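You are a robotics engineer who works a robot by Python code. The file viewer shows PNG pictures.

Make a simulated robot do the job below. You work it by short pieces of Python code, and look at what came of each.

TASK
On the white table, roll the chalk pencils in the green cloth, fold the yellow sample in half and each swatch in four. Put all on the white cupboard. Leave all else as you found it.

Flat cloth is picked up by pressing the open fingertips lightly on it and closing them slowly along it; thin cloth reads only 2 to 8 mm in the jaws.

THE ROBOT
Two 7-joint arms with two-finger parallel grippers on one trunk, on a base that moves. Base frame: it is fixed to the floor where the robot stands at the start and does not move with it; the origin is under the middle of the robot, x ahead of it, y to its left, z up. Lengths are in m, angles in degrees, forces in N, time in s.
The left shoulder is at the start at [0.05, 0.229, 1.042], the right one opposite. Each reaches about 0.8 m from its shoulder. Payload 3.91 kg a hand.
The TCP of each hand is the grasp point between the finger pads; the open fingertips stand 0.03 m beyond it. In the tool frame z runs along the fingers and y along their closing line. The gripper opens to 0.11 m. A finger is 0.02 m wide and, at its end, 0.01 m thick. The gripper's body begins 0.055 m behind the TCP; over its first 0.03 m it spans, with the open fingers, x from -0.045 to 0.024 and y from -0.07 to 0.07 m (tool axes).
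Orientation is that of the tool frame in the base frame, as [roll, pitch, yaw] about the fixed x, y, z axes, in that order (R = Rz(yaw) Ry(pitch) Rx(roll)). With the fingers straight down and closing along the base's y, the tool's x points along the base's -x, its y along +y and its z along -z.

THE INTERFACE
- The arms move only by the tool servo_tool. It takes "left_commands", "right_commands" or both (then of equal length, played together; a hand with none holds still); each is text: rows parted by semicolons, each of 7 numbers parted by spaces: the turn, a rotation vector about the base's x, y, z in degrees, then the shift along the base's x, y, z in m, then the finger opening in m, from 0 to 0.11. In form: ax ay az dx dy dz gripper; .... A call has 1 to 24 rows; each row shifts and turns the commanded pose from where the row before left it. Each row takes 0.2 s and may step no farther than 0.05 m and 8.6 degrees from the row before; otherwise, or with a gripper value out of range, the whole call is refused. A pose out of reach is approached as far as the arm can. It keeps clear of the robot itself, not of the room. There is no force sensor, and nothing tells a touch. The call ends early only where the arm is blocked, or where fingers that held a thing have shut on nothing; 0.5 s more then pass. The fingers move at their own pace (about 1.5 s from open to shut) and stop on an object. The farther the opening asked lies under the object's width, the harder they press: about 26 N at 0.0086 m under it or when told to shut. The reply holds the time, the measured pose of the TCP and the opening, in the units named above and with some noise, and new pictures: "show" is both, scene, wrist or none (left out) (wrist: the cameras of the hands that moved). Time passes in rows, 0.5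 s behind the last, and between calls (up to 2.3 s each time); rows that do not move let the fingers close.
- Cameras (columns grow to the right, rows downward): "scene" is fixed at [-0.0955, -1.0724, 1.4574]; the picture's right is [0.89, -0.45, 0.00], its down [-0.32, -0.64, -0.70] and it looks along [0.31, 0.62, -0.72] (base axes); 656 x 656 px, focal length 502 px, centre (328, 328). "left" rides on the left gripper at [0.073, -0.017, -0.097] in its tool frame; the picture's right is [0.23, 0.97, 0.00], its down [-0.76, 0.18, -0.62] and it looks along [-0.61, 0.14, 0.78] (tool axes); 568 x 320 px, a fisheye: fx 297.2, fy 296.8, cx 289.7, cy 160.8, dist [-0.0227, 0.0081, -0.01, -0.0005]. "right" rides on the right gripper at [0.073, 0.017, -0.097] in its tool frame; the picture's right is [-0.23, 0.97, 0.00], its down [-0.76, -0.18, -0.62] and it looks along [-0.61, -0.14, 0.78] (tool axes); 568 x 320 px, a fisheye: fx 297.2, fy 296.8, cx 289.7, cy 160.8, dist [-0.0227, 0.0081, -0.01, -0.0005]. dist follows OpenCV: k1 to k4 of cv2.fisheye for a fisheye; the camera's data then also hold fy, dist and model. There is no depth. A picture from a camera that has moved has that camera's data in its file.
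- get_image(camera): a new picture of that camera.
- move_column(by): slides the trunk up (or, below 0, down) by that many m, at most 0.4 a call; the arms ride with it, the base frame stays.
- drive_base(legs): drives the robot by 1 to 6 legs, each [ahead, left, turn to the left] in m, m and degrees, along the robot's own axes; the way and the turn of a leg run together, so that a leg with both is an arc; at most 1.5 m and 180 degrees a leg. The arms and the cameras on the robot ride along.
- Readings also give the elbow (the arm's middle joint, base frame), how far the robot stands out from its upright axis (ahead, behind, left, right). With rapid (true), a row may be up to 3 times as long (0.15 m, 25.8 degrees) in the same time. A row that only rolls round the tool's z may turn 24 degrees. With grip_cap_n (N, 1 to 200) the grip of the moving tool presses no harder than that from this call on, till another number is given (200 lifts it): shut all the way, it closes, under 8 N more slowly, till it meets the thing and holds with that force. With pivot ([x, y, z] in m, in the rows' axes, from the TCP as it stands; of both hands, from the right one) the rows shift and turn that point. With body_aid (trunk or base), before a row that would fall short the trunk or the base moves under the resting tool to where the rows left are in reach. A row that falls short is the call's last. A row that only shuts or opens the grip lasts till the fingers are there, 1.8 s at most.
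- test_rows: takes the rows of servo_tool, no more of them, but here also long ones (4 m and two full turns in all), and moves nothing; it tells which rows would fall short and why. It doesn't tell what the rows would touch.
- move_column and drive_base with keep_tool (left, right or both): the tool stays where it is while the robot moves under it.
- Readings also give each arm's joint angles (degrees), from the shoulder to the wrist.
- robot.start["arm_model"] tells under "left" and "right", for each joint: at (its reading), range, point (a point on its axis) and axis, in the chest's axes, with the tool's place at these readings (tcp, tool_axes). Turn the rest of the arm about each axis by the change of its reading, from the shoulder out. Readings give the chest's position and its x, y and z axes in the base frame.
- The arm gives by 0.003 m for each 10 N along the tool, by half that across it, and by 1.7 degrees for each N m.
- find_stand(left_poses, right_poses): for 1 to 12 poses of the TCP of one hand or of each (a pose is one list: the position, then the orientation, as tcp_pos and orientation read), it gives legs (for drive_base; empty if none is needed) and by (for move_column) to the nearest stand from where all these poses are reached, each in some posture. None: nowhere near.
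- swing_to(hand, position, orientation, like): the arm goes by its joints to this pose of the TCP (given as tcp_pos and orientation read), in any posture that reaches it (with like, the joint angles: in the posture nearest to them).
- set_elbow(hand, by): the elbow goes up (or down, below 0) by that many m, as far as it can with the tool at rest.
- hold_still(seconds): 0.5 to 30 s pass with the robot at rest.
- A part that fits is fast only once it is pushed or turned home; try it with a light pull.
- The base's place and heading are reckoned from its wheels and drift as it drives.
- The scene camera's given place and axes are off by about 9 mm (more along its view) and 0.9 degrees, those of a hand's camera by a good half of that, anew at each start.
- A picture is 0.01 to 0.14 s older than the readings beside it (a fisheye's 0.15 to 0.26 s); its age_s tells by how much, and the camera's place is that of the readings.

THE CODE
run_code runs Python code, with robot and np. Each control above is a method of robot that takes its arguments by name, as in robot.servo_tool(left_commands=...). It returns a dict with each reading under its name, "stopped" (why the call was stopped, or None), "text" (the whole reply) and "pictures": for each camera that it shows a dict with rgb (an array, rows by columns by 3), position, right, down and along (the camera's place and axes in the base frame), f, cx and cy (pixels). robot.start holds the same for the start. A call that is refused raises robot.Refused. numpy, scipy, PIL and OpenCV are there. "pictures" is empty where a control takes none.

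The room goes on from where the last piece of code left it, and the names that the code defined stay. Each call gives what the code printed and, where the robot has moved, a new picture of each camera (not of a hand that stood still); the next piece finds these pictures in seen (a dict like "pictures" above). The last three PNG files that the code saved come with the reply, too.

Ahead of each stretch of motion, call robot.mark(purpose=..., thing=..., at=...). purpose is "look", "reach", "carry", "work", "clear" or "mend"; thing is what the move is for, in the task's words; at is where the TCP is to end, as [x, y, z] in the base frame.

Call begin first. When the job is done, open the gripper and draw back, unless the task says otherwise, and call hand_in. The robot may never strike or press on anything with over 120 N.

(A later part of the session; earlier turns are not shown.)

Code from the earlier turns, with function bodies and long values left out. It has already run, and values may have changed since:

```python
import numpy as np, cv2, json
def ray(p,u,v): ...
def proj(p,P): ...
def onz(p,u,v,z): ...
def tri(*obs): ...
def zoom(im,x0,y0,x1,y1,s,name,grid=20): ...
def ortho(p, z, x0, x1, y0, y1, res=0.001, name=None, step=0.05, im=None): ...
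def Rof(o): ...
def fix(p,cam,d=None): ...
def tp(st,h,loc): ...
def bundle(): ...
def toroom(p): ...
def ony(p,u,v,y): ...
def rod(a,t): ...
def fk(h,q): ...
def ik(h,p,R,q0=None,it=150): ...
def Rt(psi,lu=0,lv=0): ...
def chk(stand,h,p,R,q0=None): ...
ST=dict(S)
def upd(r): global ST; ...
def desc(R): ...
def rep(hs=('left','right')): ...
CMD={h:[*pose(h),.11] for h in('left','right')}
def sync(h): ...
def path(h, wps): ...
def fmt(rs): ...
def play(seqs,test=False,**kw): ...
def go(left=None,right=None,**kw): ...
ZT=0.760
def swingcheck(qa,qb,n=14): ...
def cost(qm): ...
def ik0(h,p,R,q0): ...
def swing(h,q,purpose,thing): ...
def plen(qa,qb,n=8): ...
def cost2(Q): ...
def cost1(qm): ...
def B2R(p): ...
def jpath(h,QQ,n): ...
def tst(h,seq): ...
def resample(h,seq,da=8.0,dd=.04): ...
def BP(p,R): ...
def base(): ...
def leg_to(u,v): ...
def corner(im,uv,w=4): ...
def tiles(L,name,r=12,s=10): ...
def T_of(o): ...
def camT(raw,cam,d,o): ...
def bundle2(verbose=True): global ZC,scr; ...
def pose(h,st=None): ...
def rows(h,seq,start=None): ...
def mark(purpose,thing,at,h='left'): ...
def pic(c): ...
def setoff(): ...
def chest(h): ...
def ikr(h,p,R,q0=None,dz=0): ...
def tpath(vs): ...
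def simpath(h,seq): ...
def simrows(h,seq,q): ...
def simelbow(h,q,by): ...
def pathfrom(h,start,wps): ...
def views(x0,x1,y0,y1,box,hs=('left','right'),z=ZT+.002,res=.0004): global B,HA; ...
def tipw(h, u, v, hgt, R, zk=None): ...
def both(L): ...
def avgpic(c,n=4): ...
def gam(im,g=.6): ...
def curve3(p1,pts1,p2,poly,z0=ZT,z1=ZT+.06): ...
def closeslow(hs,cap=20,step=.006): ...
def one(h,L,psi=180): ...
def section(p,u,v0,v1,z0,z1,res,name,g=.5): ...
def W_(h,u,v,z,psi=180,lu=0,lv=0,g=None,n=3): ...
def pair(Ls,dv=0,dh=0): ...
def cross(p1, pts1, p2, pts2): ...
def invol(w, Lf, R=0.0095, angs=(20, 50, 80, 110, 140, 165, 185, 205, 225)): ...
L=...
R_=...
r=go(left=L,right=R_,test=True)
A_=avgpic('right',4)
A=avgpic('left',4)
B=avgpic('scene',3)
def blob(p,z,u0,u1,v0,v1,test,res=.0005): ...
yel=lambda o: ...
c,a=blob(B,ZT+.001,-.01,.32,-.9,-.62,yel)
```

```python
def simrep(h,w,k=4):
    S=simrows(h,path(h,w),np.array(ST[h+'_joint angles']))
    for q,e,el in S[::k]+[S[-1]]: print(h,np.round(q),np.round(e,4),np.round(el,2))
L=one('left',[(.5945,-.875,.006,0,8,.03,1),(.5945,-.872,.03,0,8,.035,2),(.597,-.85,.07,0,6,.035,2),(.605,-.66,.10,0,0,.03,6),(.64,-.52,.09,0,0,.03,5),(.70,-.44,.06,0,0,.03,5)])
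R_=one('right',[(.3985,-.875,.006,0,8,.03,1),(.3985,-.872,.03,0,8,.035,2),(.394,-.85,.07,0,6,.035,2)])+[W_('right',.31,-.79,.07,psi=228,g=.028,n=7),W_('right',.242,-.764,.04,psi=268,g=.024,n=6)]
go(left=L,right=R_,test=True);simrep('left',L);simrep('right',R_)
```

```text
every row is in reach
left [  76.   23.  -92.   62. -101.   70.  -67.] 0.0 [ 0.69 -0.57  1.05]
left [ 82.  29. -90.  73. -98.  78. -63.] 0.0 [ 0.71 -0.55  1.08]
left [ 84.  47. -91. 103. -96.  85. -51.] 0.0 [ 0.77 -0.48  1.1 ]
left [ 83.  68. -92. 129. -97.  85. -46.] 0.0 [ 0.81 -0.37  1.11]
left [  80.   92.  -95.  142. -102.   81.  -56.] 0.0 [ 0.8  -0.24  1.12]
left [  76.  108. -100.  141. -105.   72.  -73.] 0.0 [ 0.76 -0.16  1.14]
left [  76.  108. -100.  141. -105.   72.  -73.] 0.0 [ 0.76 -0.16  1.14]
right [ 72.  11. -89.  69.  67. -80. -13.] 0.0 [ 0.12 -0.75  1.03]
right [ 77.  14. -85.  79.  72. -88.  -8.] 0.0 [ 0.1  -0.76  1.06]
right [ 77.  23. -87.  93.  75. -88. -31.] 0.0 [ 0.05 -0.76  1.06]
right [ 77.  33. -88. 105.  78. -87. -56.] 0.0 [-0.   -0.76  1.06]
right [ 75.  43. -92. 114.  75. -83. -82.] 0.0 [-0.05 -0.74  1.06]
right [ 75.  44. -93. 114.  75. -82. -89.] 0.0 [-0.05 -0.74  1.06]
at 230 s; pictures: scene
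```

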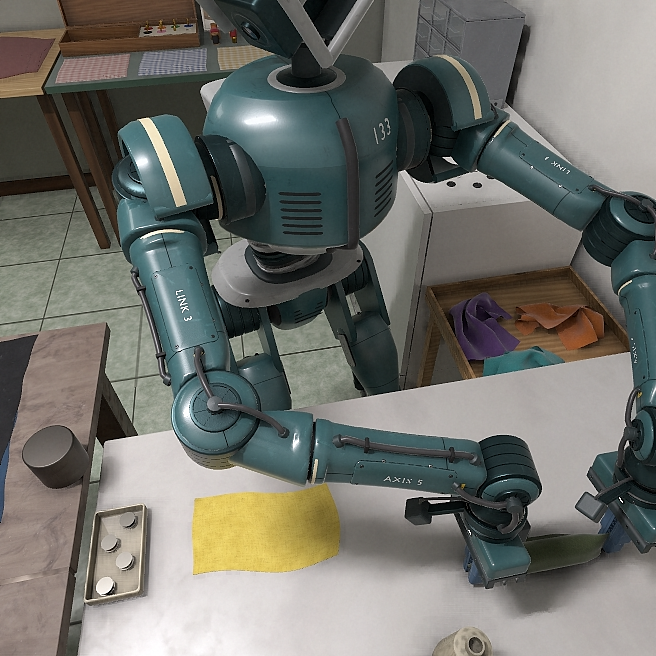

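```python
L=one('left',[(.5945,-.875,.006,0,8,.03,1),(.5945,-.872,.03,0,8,.035,2),(.597,-.85,.07,0,6,.035,2),(.61,-.68,.09,0,0,.03,7),(.635,-.57,.08,0,0,.03,6)])
mark('reach','yellow sample',R_[-1][0],'right')
go(left=L,right=R_);rep()
A_=avgpic('right',4);A=avgpic('left',4);B=avgpic('scene',3);TR1=A
ortho(A_,ZT+.001,.12,.32,-.86,-.66,.0002,'a.png',.01)
zoom(gam(B['rgb'],.6),440,500,656,620,5,'b.png',10)
zoom(gam(A['rgb'],.7),250,0,568,230,4,'c.png',20)
```

```text
left [ 0.6358 -0.5695  0.8732] [180.   -0.1   0.2] w 0.0293 q [80.6, 75.7, -93.2, 132.2, -100.3, 82.4, -50.2] elbow [ 0.82 -0.34  1.1 ] off cmd [0.8 0.5 1. ]
right [ 0.2419 -0.7646  0.829 ] [-92.   -0.4   0.1] w 0.0232 q [75.8, 43.8, -93.3, 114.4, 75.0, -82.0, -88.7] elbow [-0.05 -0.75  1.06] off cmd [-0.1 -0.6  0.5]
at 235 s; pictures: scene, right, left, a.png, b.png, c.png
```

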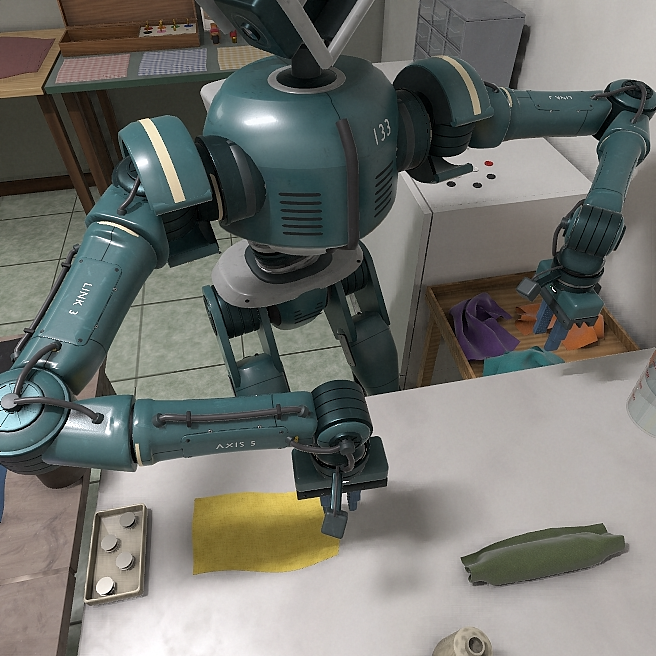

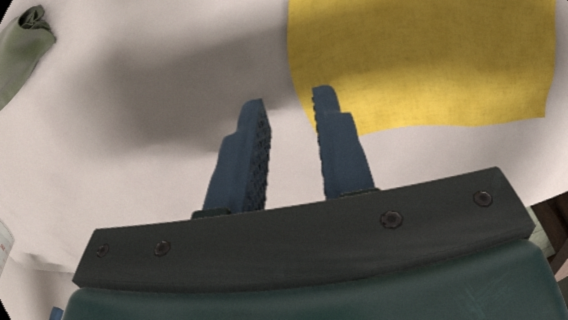

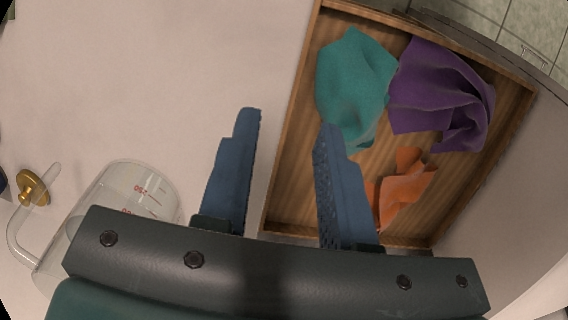

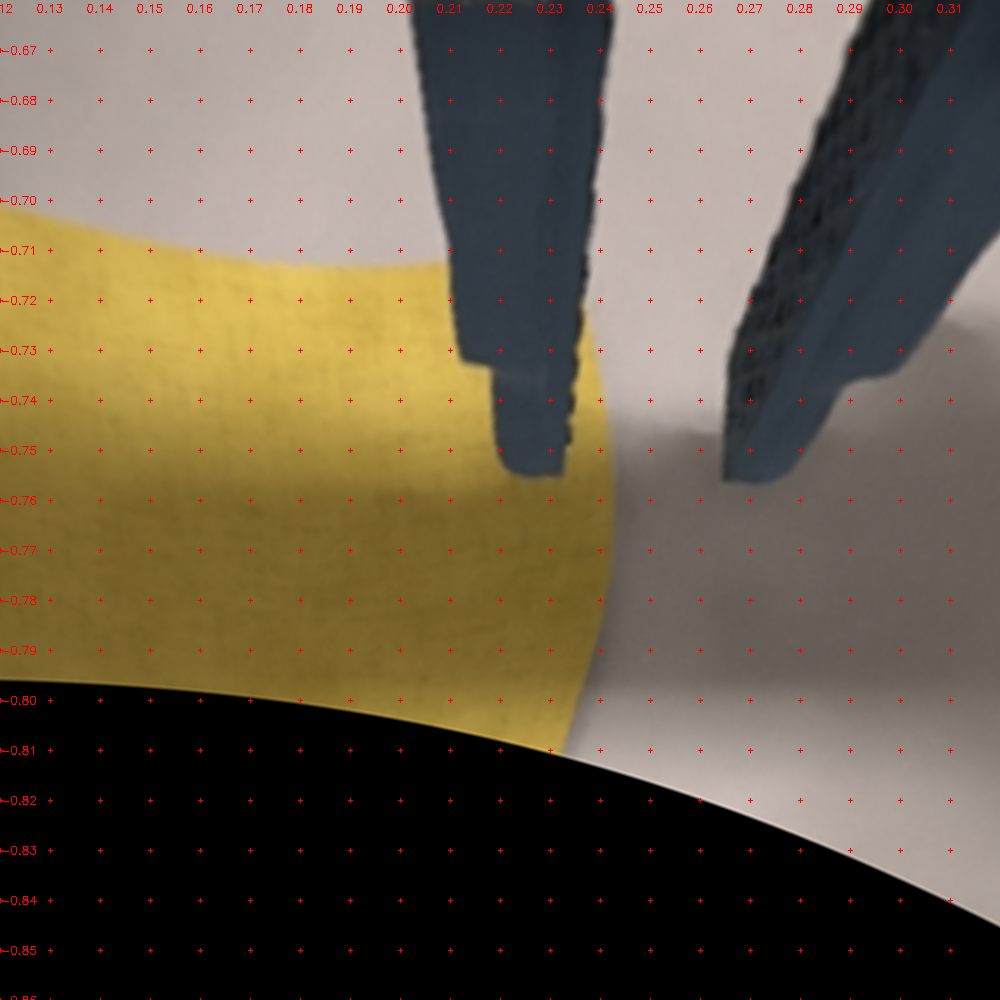

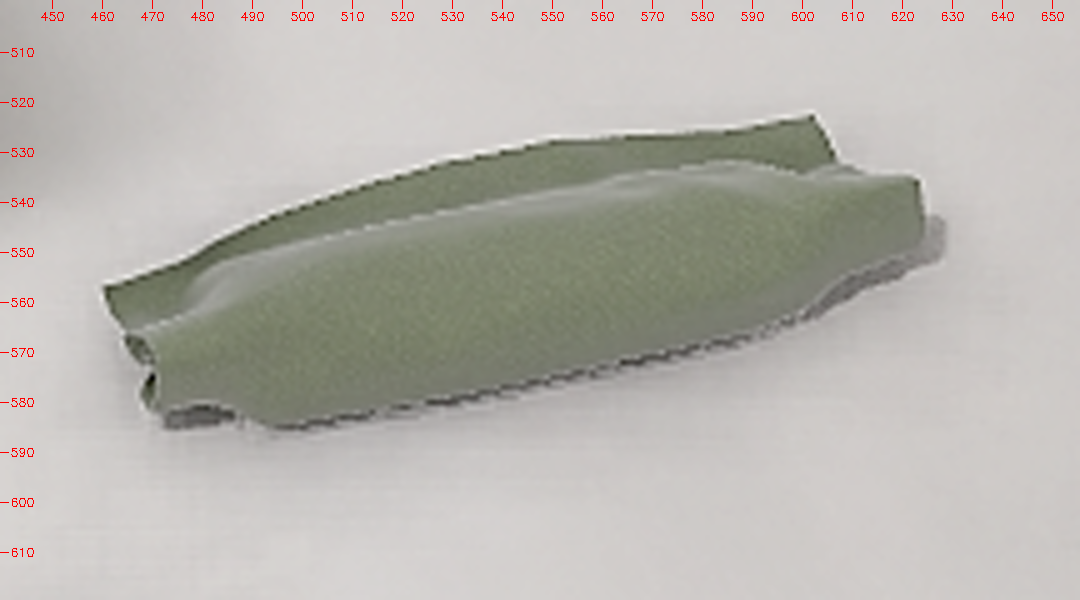

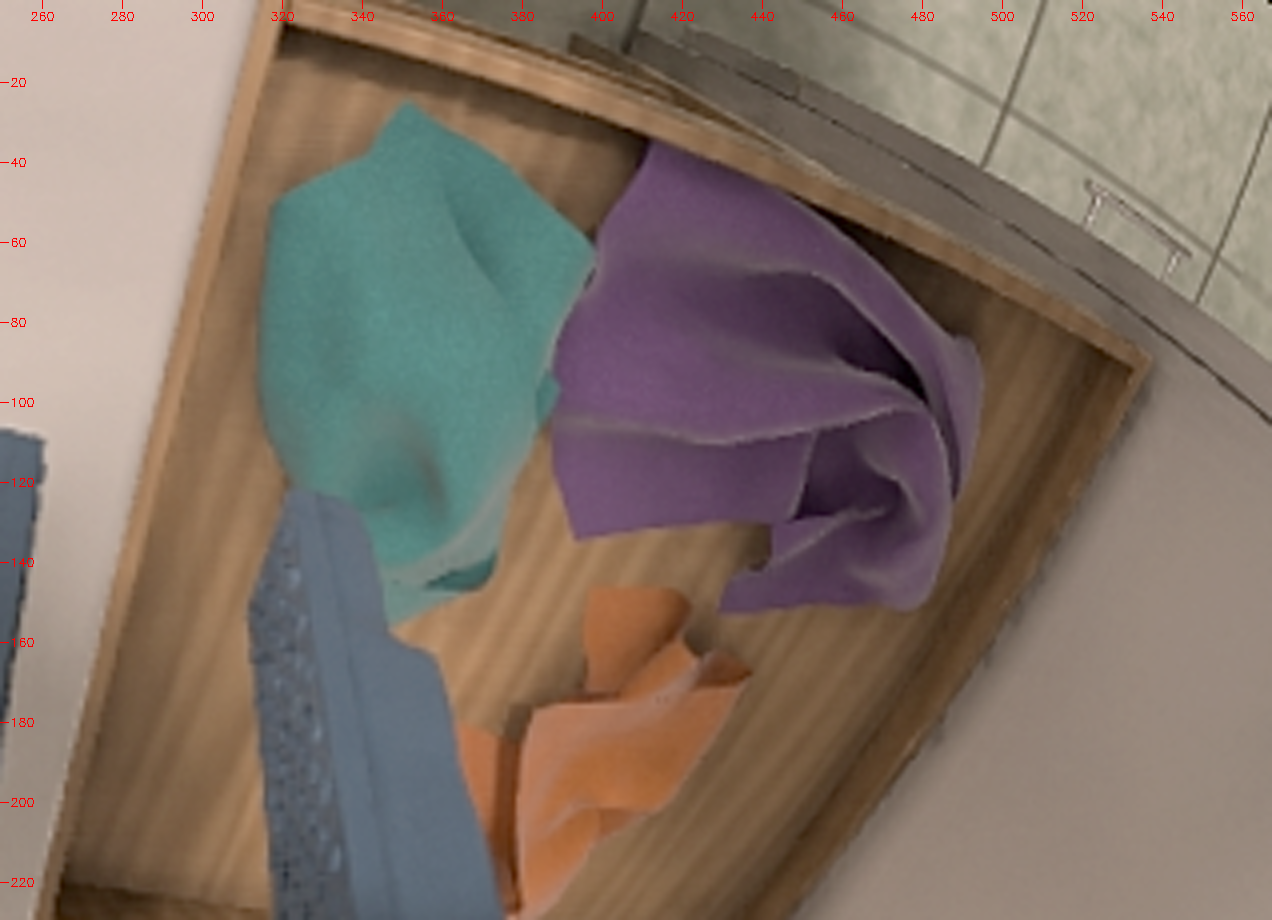

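```python
w=[W_('right',.2355,-.763,.012,psi=268,g=.022,n=2),W_('right',.2355,-.763,-.001,psi=268,g=.022,n=3)]
mark('reach','yellow sample',w[-1][0],'right')
go(right=w);rep(('right',))
off=(pose('right')[0]-CMD['right'][0])[2]
if off>.0018:
    closeslow(['right']);rep(('right',))
A_=avgpic('right',3)
zoom(A_['rgb'],160,0,420,200,4,'a.png',10)
```

```text
right [ 0.2355 -0.7634  0.7914] [-92.1  -0.3   0.2] w 0.0232 q [71.7, 43.8, -95.5, 112.2, 70.4, -78.2, -89.5] elbow [-0.05 -0.75  1.04] off cmd [ 0.  -0.4  3.9]
right [ 0.2356 -0.7637  0.7914] [-92.   -0.3   0.4] w 0.0019 q [71.7, 43.8, -95.5, 112.2, 70.3, -78.3, -89.5] elbow [-0.05 -0.75  1.04] off cmd [ 0.1 -0.7  3.9]
at 238 s; pictures: scene, right, a.png
```

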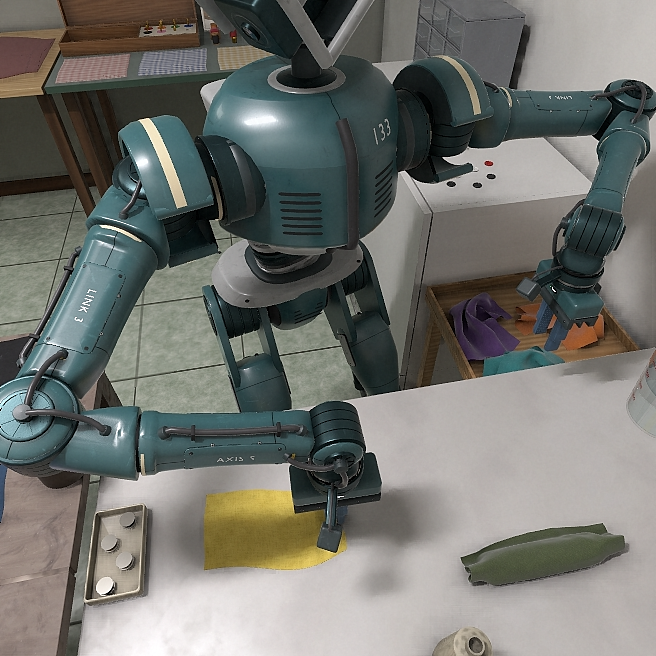

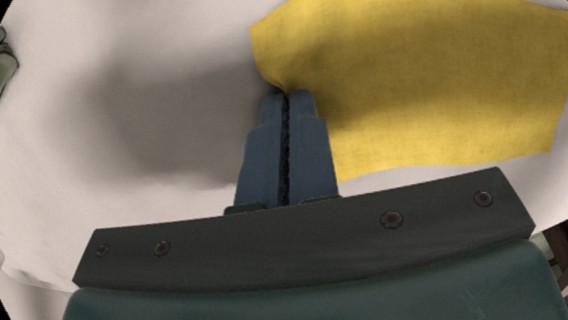

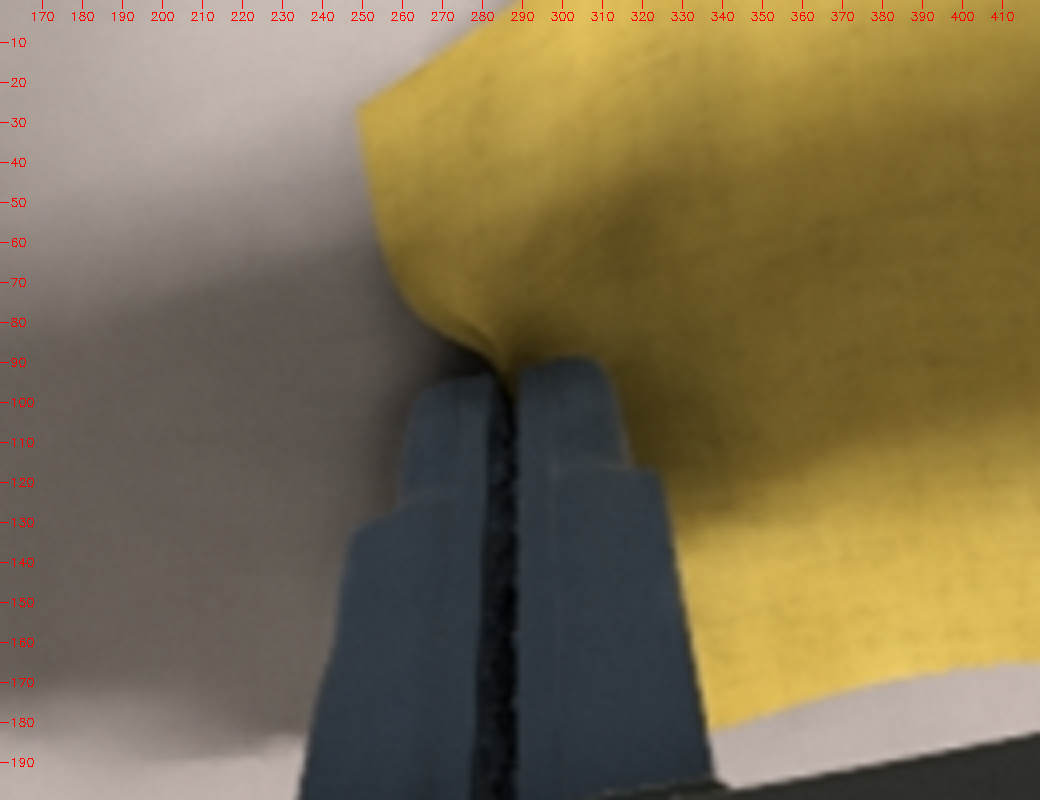

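```python
B=avgpic('scene',2);c,a=blob(B,ZT+.001,-.01,.32,-.9,-.62,yel)
for d in[(-1,-1),(-1,1),(-1,0)]:print(d,c[np.argmax(c@d)])
w=one('right',[(.228,-.7625,.022,0,0,None,3),(.20,-.761,.048,0,0,None,3),(.15,-.758,.062,-4,0,None,4),(.10,-.755,.05,-10,0,None,4),(.076,-.7535,.028,-14,0,None,3)],psi=268)
r=go(right=w,test=True);simrep('right',w)
if 'every row' in r['text']:
    mark('work','yellow sample',w[-1][0],'right')
    go(right=w);rep(('right',))
A_=avgpic('right',3);B=avgpic('scene',2)
ortho(A_,ZT+.001,.0,.20,-.85,-.66,.0002,'a.png',.01)
zoom(B['rgb'],140,430,380,620,5,'b.png',10)
```

```text
(-1, -1) [ 0.0535 -0.8015]
(-1, 1) [ 0.059 -0.696]
(-1, 0) [ 0.053  -0.7985]
every row is in reach
right [ 72.  44. -95. 112.  71. -79. -90.] 0.0 [-0.06 -0.74  1.05]
right [ 75.  49. -93. 118.  75. -82. -91.] 0.0 [-0.08 -0.73  1.07]
right [ 76.  62. -92. 124.  77. -79. -97.] 0.0 [-0.14 -0.69  1.08]
right [  74.   76.  -92.  127.   79.  -70. -109.] 0.0 [-0.19 -0.64  1.1 ]
right [  69.   84.  -94.  124.   82.  -59. -121.] 0.0 [-0.21 -0.6   1.1 ]
right [  69.   84.  -94.  124.   82.  -59. -121.] 0.0 [-0.21 -0.6   1.1 ]
right [ 0.0683 -0.7533  0.8167] [-92.  -14.1   0.5] w 0.0019 q [67.2, 84.8, -92.2, 124.8, 81.1, -58.7, -121.0] elbow [-0.2  -0.61  1.1 ] off cmd [-0.4  0.2  1.1]
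at 241 s; pictures: scene, right, a.png, b.png
```

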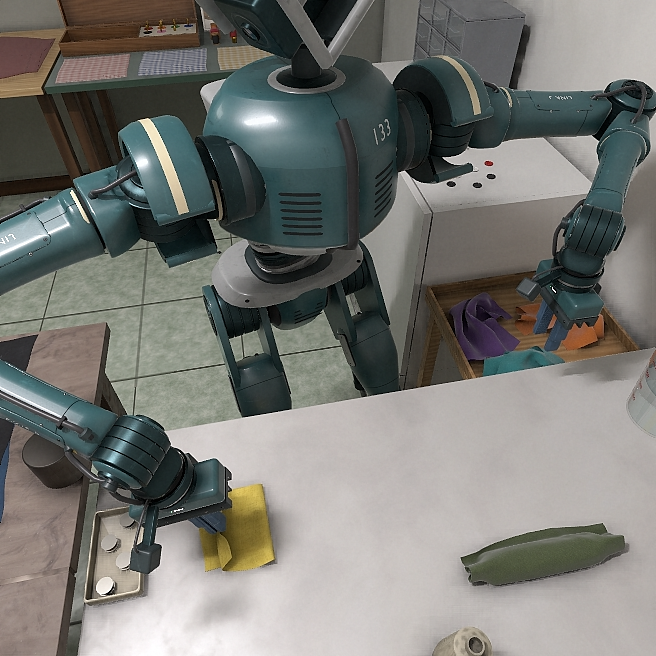

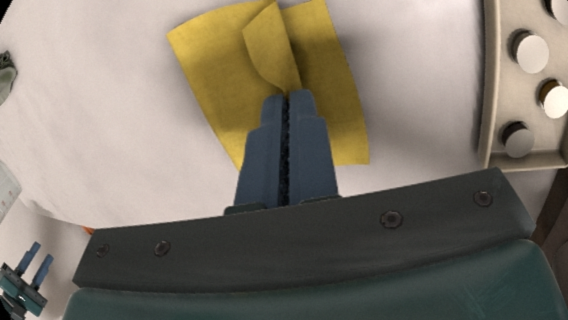

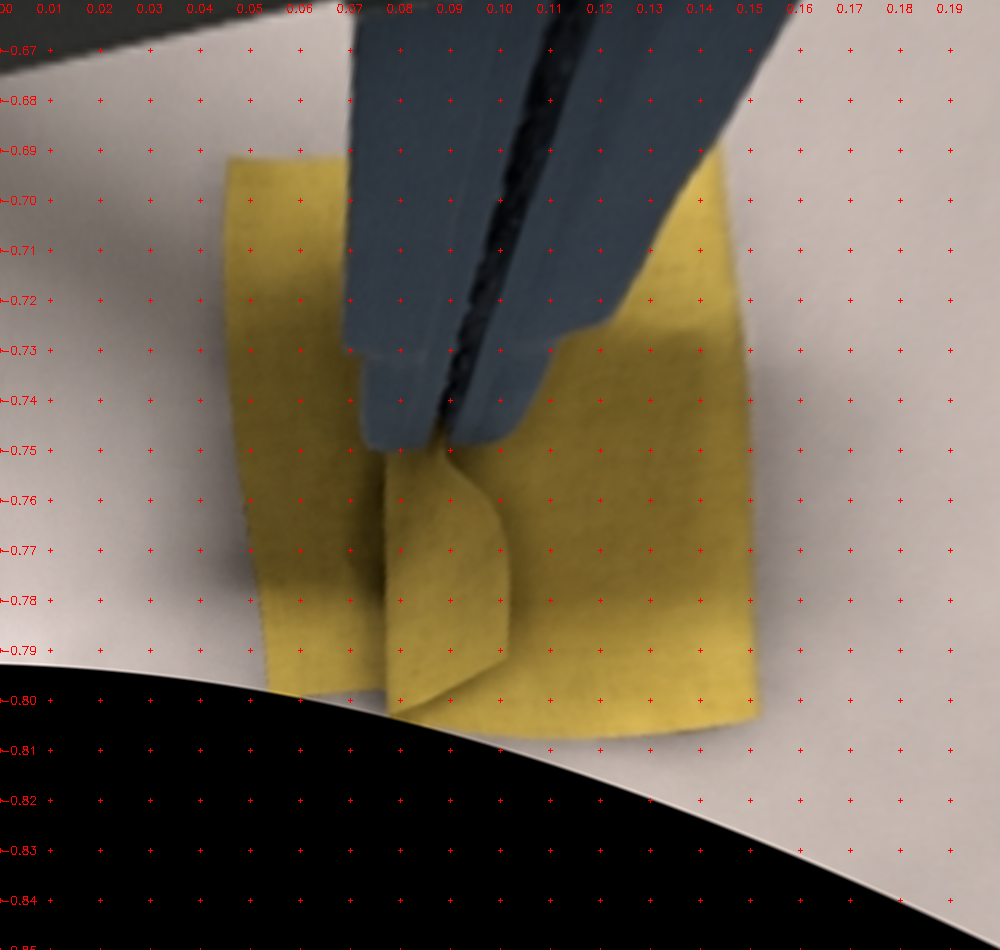

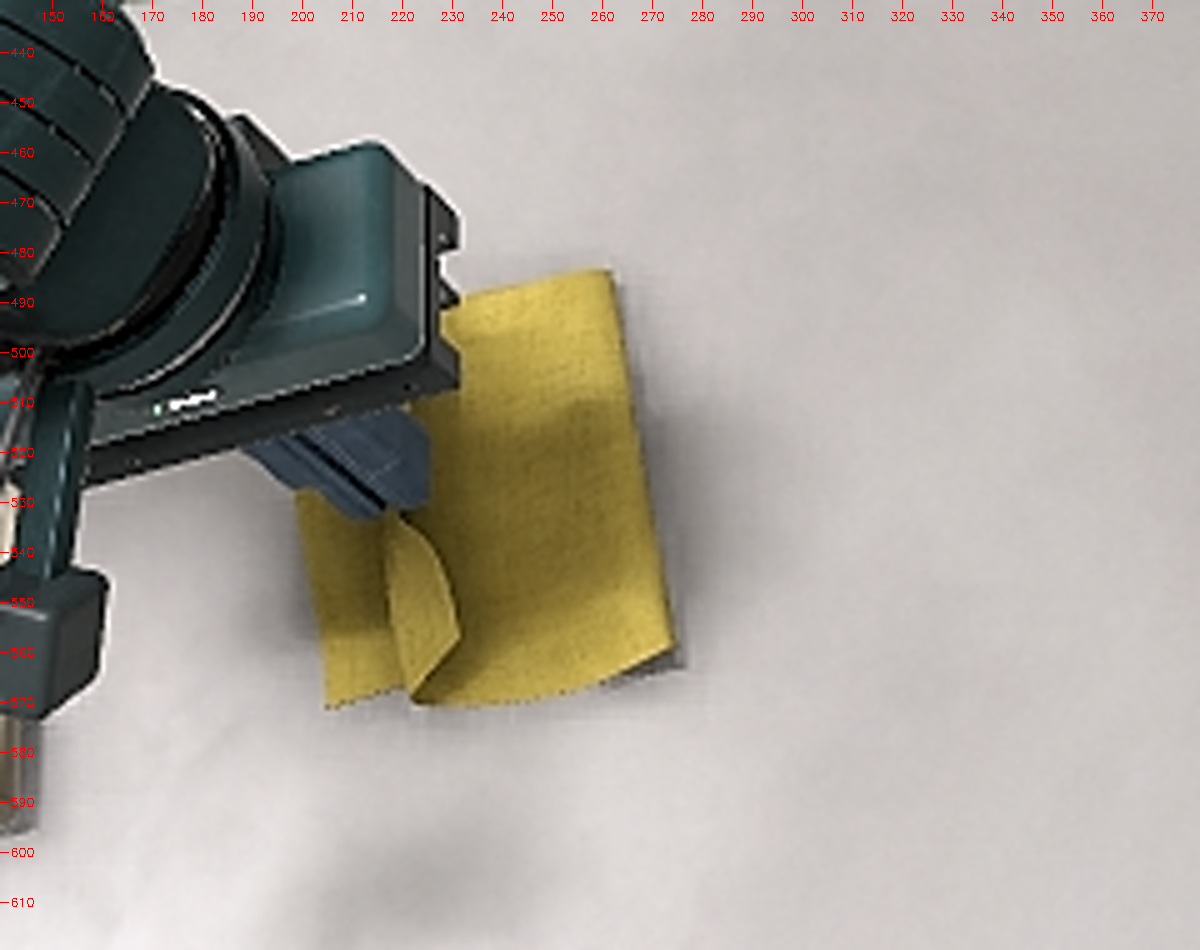

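```python
print('curl corner',tri((B,231.5,556.5),(A_,242.5,30)),'crease',tri((B,222,570),(A_,277,0.5)))
zoom(A_['rgb'],440,0,568,180,5,'a.png',10);zoom(B['rgb'],70,490,170,620,7,'b.png',10)
w=one('right',[(.086,-.753,.042,-30,0,None,3),(.078,-.752,.03,-45,0,None,3)],psi=270)
go(right=w,test=True);simrep('right',w,2)
```

```text
curl corner (array([ 0.0927, -0.796 ,  0.7753]), [0.0016876964906049868, 0.001687696490605051]) crease (array([ 0.0772, -0.8041,  0.7572]), [0.002011984267180755, 0.00201198426718072])
every row is in reach
right [  67.   87.  -92.  124.   87.  -54. -128.] 0.0 [-0.22 -0.59  1.11]
right [  65.   91.  -93.  122.  101.  -45. -144.] 0.0 [-0.23 -0.57  1.12]
right [  63.   92.  -97.  116.  122.  -38. -167.] 0.0 [-0.23 -0.56  1.12]
right [  74.   93. -111.  113.  133.  -38. -172.] 0.0407 [-0.23 -0.56  1.12]
at 241 s; pictures: scene, a.png, b.png
```

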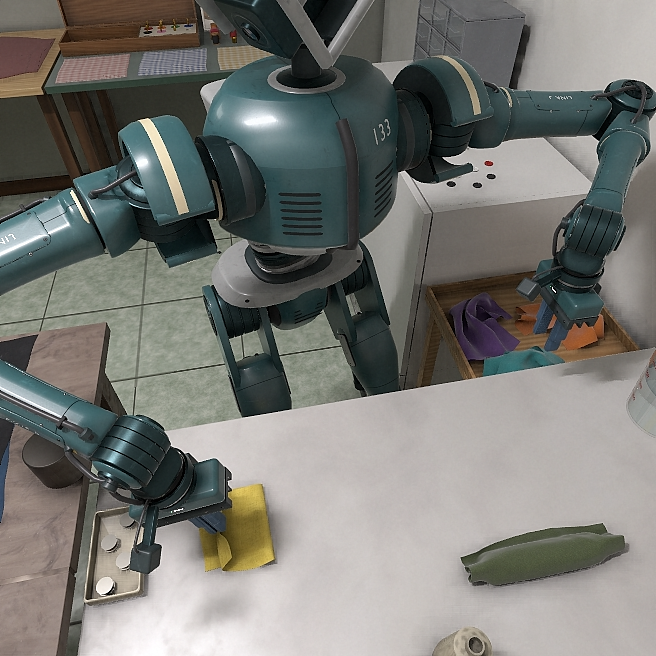

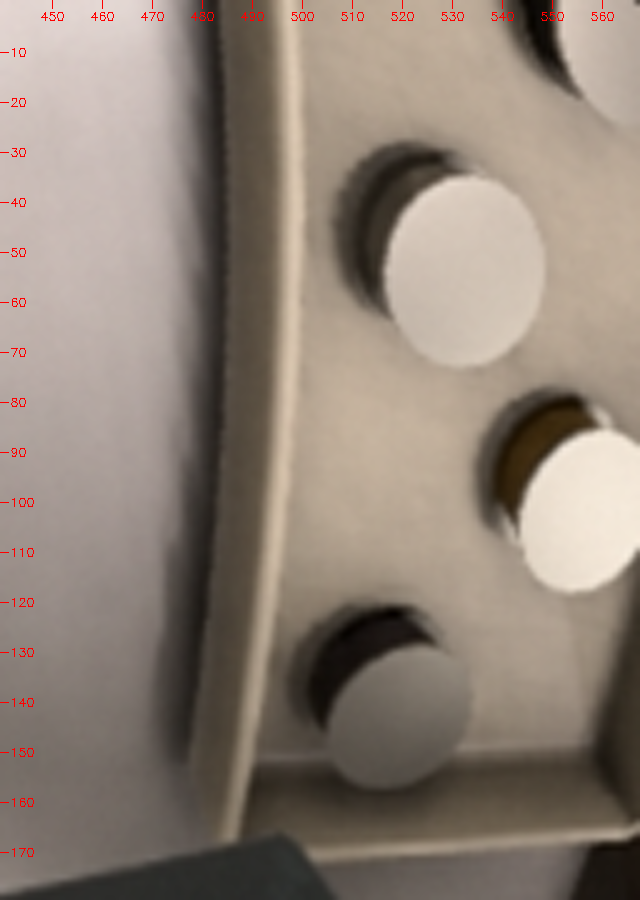

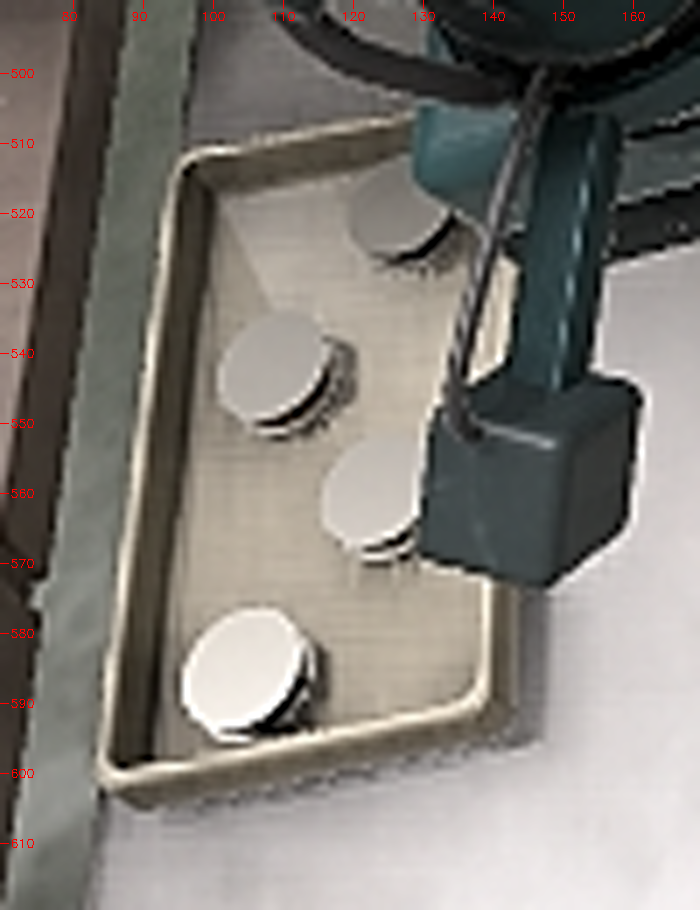

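```python
w=one('right',[(.088,-.752,.048,-25,0,None,3),(.103,-.752,.062,-33,0,None,3)],psi=271)
mark('work','yellow sample',w[-1][0],'right')
go(right=w);rep(('right',))
A_=avgpic('right',3);B=avgpic('scene',2)
zoom(A_['rgb'],140,0,440,200,4,'a.png',10)
zoom(B['rgb'],140,430,380,620,5,'b.png',10)
```

```text
right [ 0.0864 -0.7519  0.846 ] [-89.1 -33.1   0.3] w 0.0019 q [65.9, 91.1, -91.1, 123.5, 103.8, -45.0, -144.4] elbow [-0.22 -0.58  1.12] off cmd [-0.3  0.1  0.4]
at 243 s; pictures: scene, right, a.png, b.png
```

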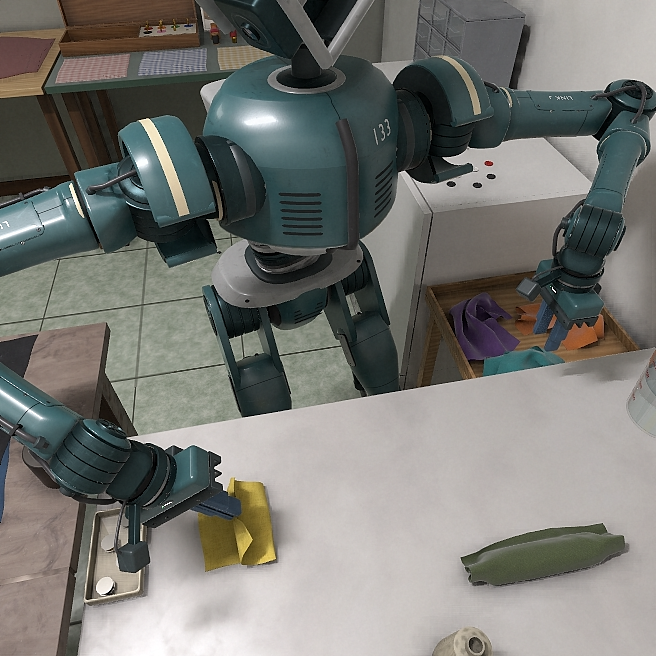

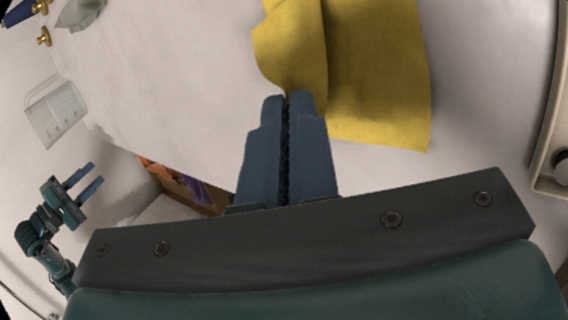

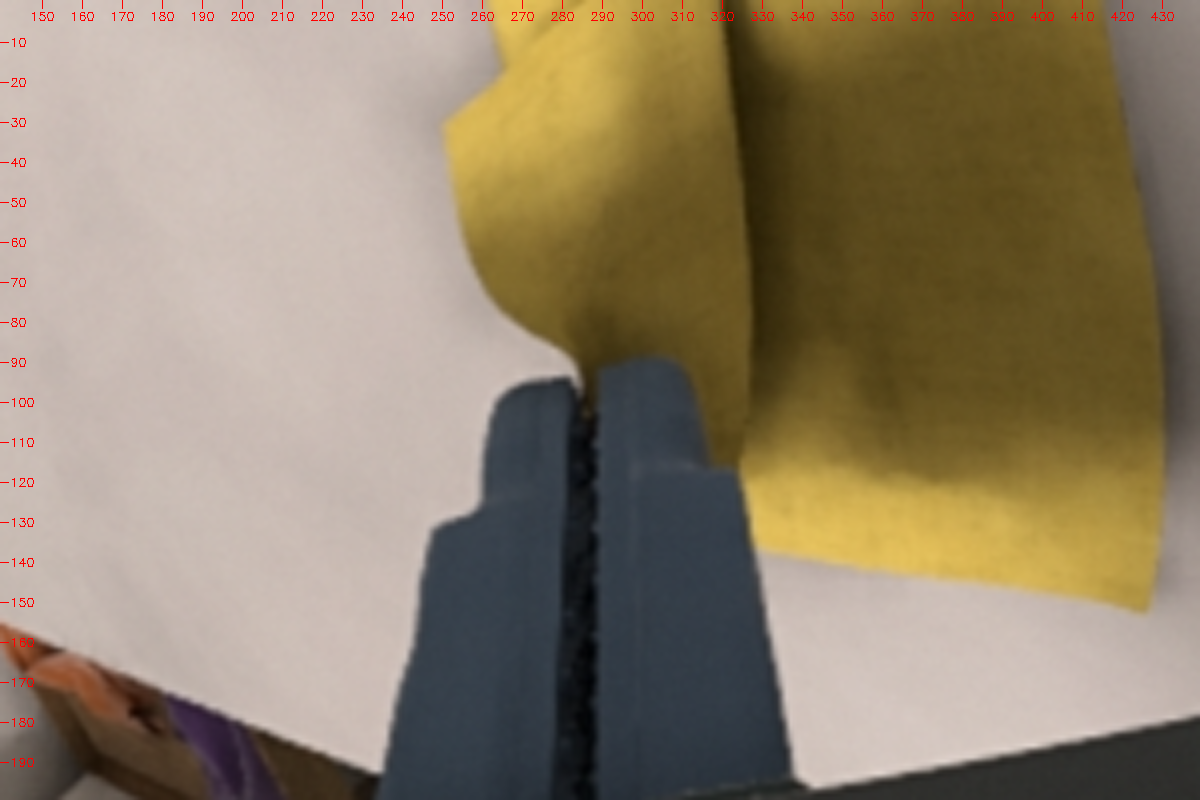

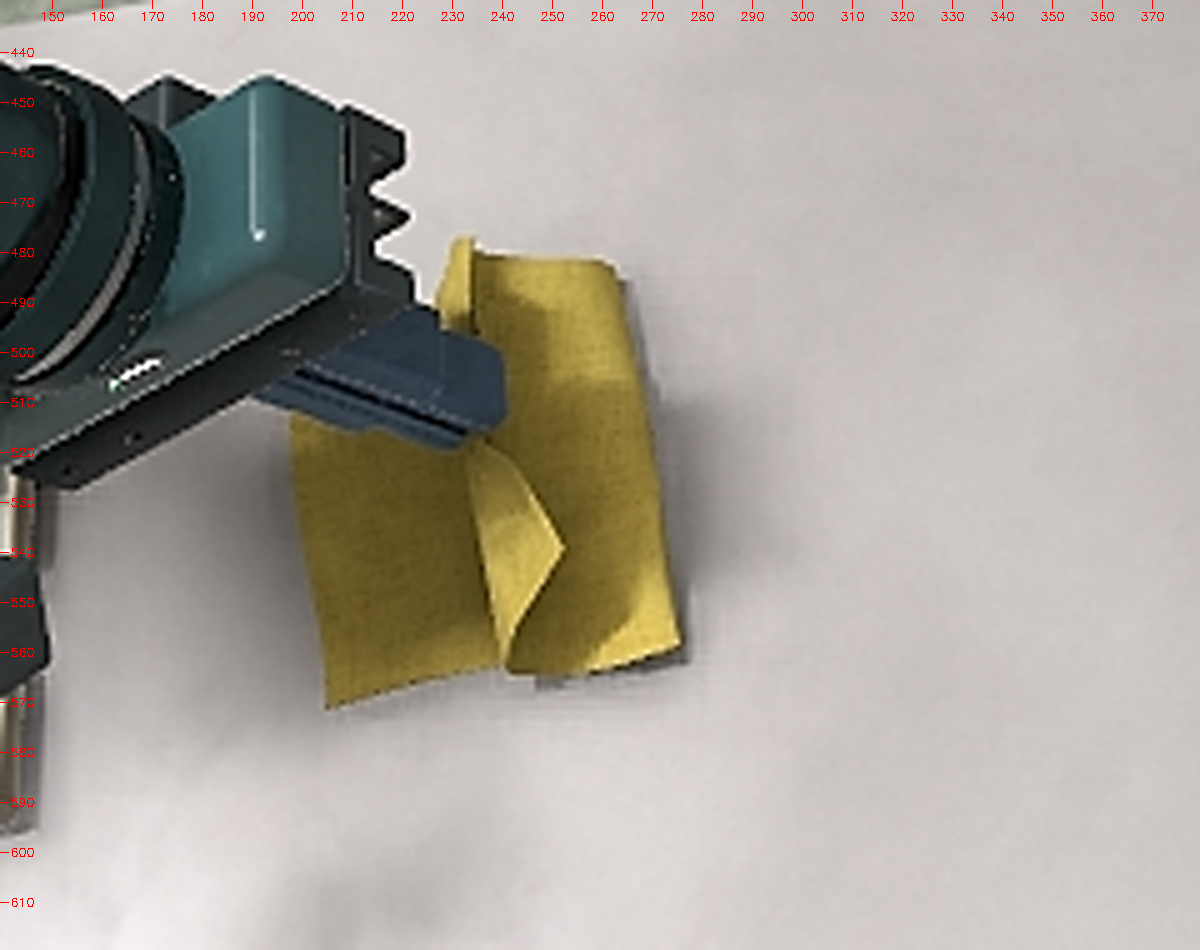

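```python
R_=one('right',[(.082,-.751,.05,-33,0,None,3),(.062,-.750,.032,-33,0,None,4)],psi=272)
L=one('left',[(.52,-.64,.08,10,0,.04,5),(.33,-.73,.07,28,0,.05,7),(.19,-.748,.05,40,0,.055,6)])
go(left=L,right=R_,test=True);simrep('left',L+one('left',[(.13,-.748,.008,40,0,.055,4)]));simrep('right',R_)
```

```text
every row is in reach
left [ 80.  74. -93. 131. -99.  81. -50.] 0.0 [ 0.81 -0.34  1.1 ]
left [ 80.  53. -91. 123. -94.  78. -38.] 0.0 [ 0.79 -0.44  1.09]
left [ 76.  35. -89. 110. -92.  71. -34.] 0.0 [ 0.73 -0.52  1.06]
left [ 72.  20. -87.  98. -91.  63. -33.] 0.0 [ 0.67 -0.57  1.03]
left [ 67.   7. -87.  88. -93.  56. -34.] 0.0 [ 0.6  -0.59  1.  ]
left [ 62.  -5. -90.  75. -96.  51. -35.] 0.0 [ 0.54 -0.6   0.98]
left [ 61.  -6. -90.  73. -96.  50. -36.] 0.0 [ 0.53 -0.6   0.98]
right [  66.   91.  -91.  123.  104.  -45. -146.] 0.0 [-0.23 -0.56  1.12]
right [  64.   94.  -94.  119.  109.  -43. -156.] 0.0 [-0.23 -0.55  1.12]
right [  63.   94.  -95.  118.  110.  -42. -159.] 0.0 [-0.23 -0.55  1.12]
at 243 s; pictures: scene
```

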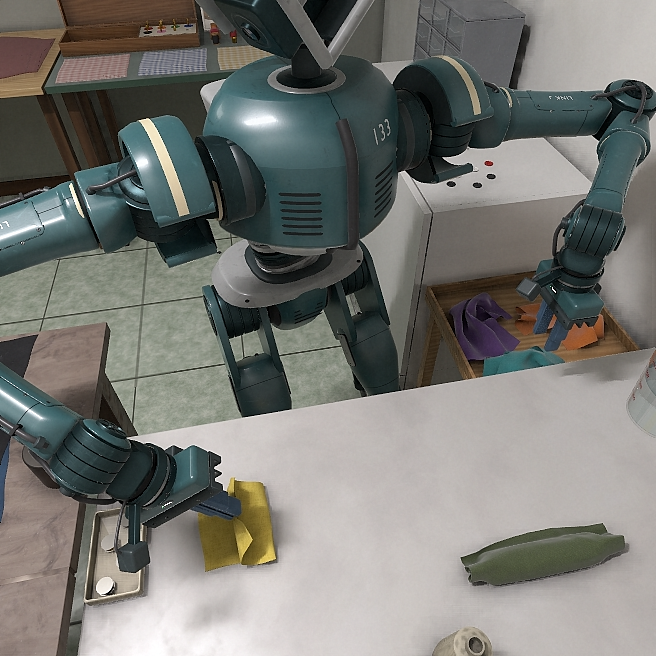

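```python
mark('work','yellow sample',L[-1][0])
go(left=L,right=R_);rep()
A_=avgpic('right',3);A=avgpic('left',3);B=avgpic('scene',2)
ortho(A_,ZT+.002,.0,.20,-.85,-.66,.0002,'a.png',.01)
zoom(B['rgb'],140,430,380,620,5,'b.png',10)
zoom(A['rgb'],130,0,460,200,3,'c.png',20)
```

```text
left [ 0.2102 -0.7471  0.8366] [-180.    40.1    0.2] w 0.0562 q [64.9, 4.9, -86.5, 85.6, -93.9, 54.3, -34.3] elbow [ 0.6  -0.6   0.99] off cmd [0.9 0.9 1.4]
right [ 0.0457 -0.7501  0.8164] [-88.  -32.9   0.1] w 0.0019 q [62.3, 93.8, -94.3, 118.2, 110.0, -41.9, -158.8] elbow [-0.22 -0.57  1.12] off cmd [ 0.  -0.1  0.8]
at 247 s; pictures: scene, right, left, a.png, b.png, c.png
```

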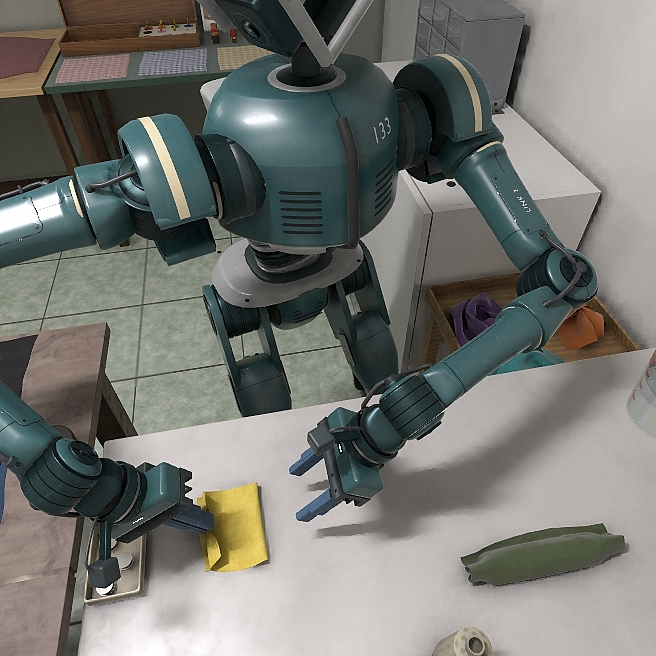

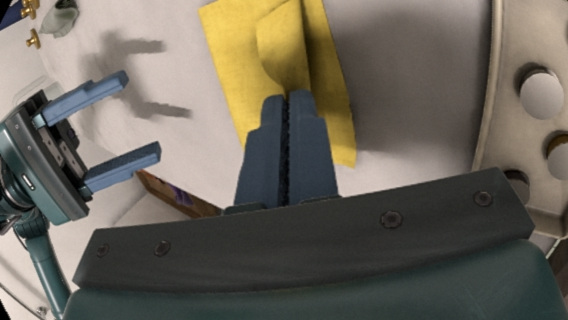

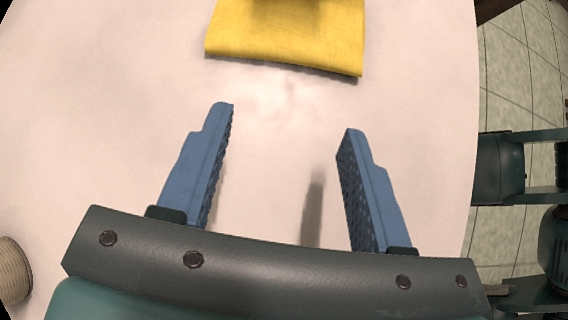

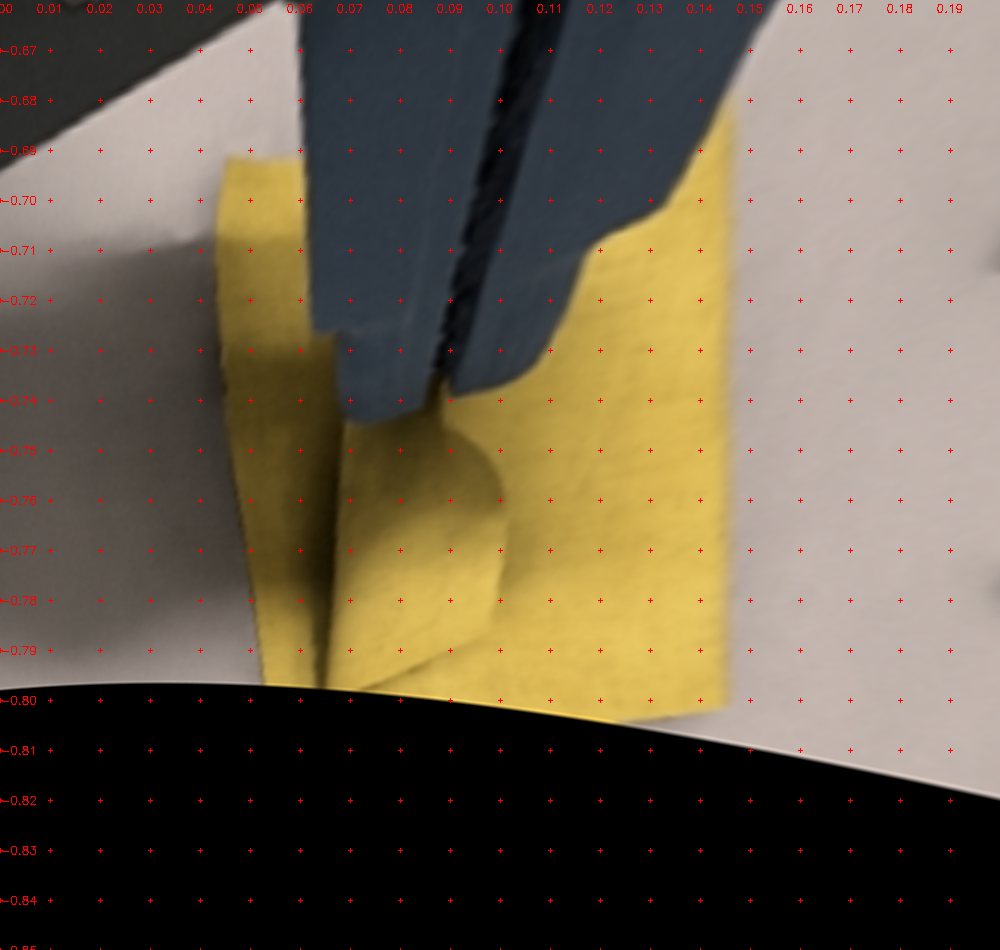

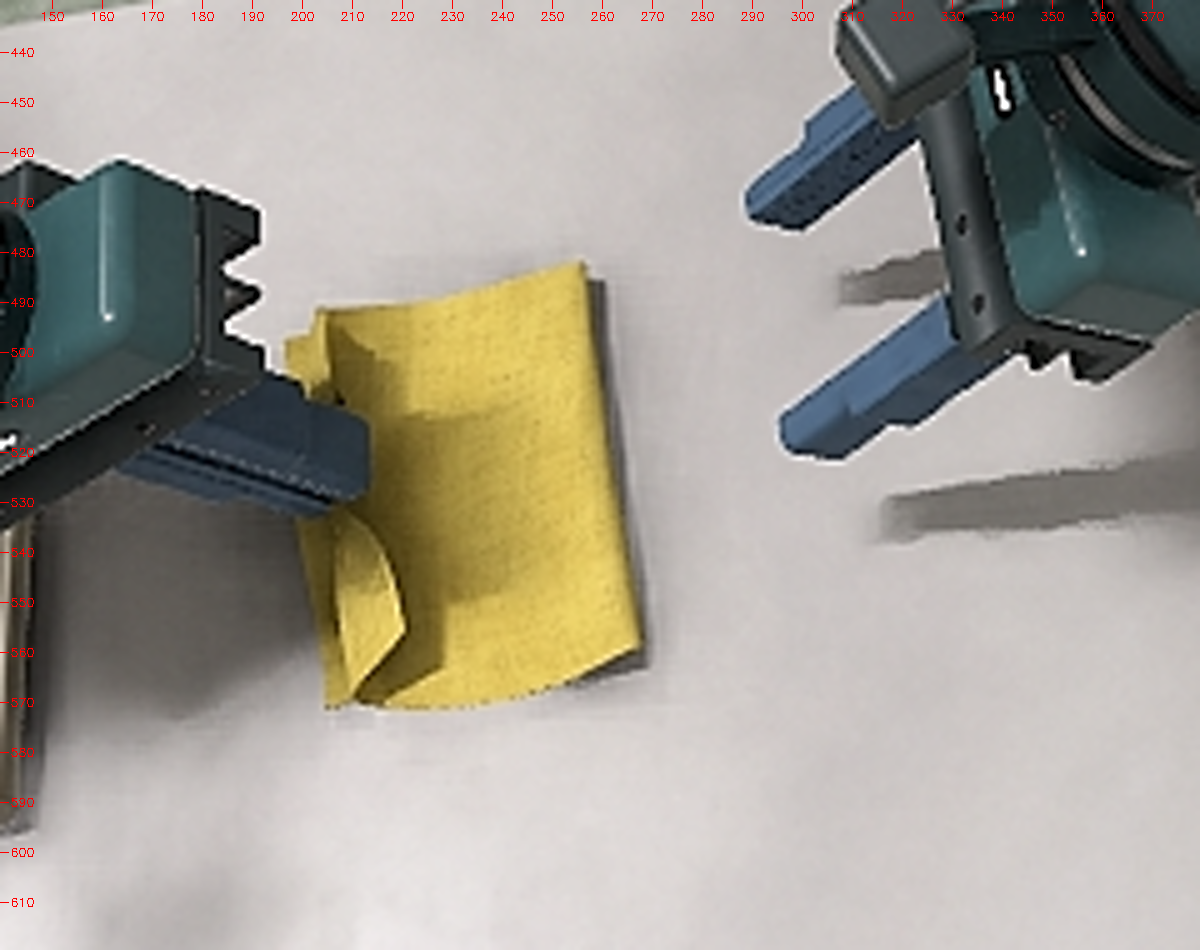

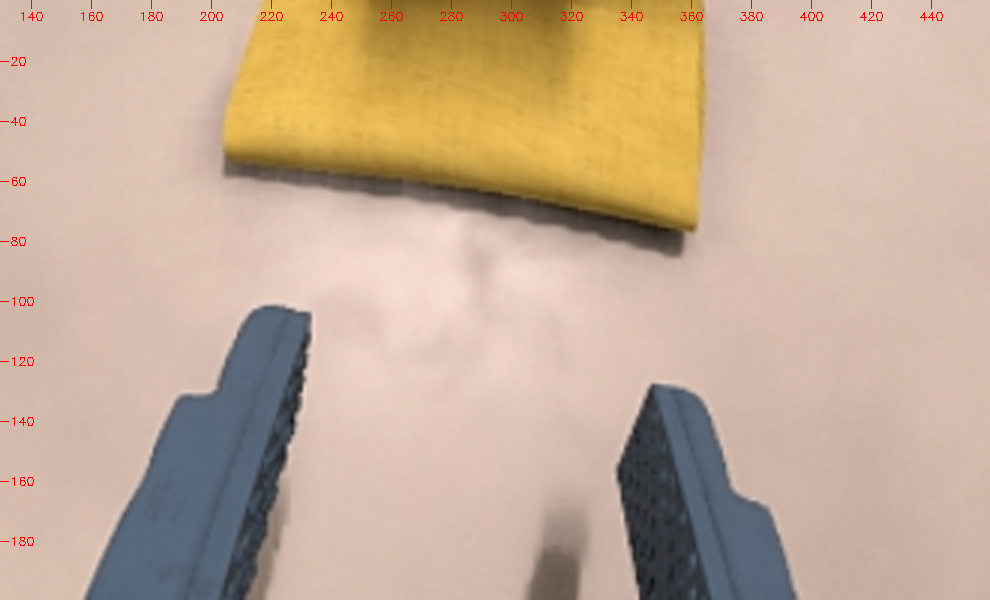

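```python
print(onz(A,205,52,.766),onz(A,362,76,.766))
L=one('left',[(.135,-.746,.035,40,0,.055,4),(.121,-.746,.016,40,0,.055,2),(.120,-.746,.0075,40,0,.055,3)])
mark('work','yellow sample',L[-1][0])
go(left=L);rep(('left',))
A_=avgpic('right',3);A=avgpic('left',3)
zoom(A['rgb'],130,0,460,200,3,'c.png',20)
zoom(A_['rgb'],100,0,420,200,3,'a.png',20)
```

```text
[ 0.1394 -0.8084  0.766 ] [ 0.1324 -0.6955  0.766 ]
left [ 0.1398 -0.7452  0.7935] [-179.9   40.1    0.1] w 0.0532 q [60.6, -7.6, -90.1, 72.1, -97.2, 50.0, -35.1] elbow [ 0.53 -0.61  0.97] off cmd [0.5 0.8 0.8]
at 250 s; pictures: scene, left, c.png, a.png
```

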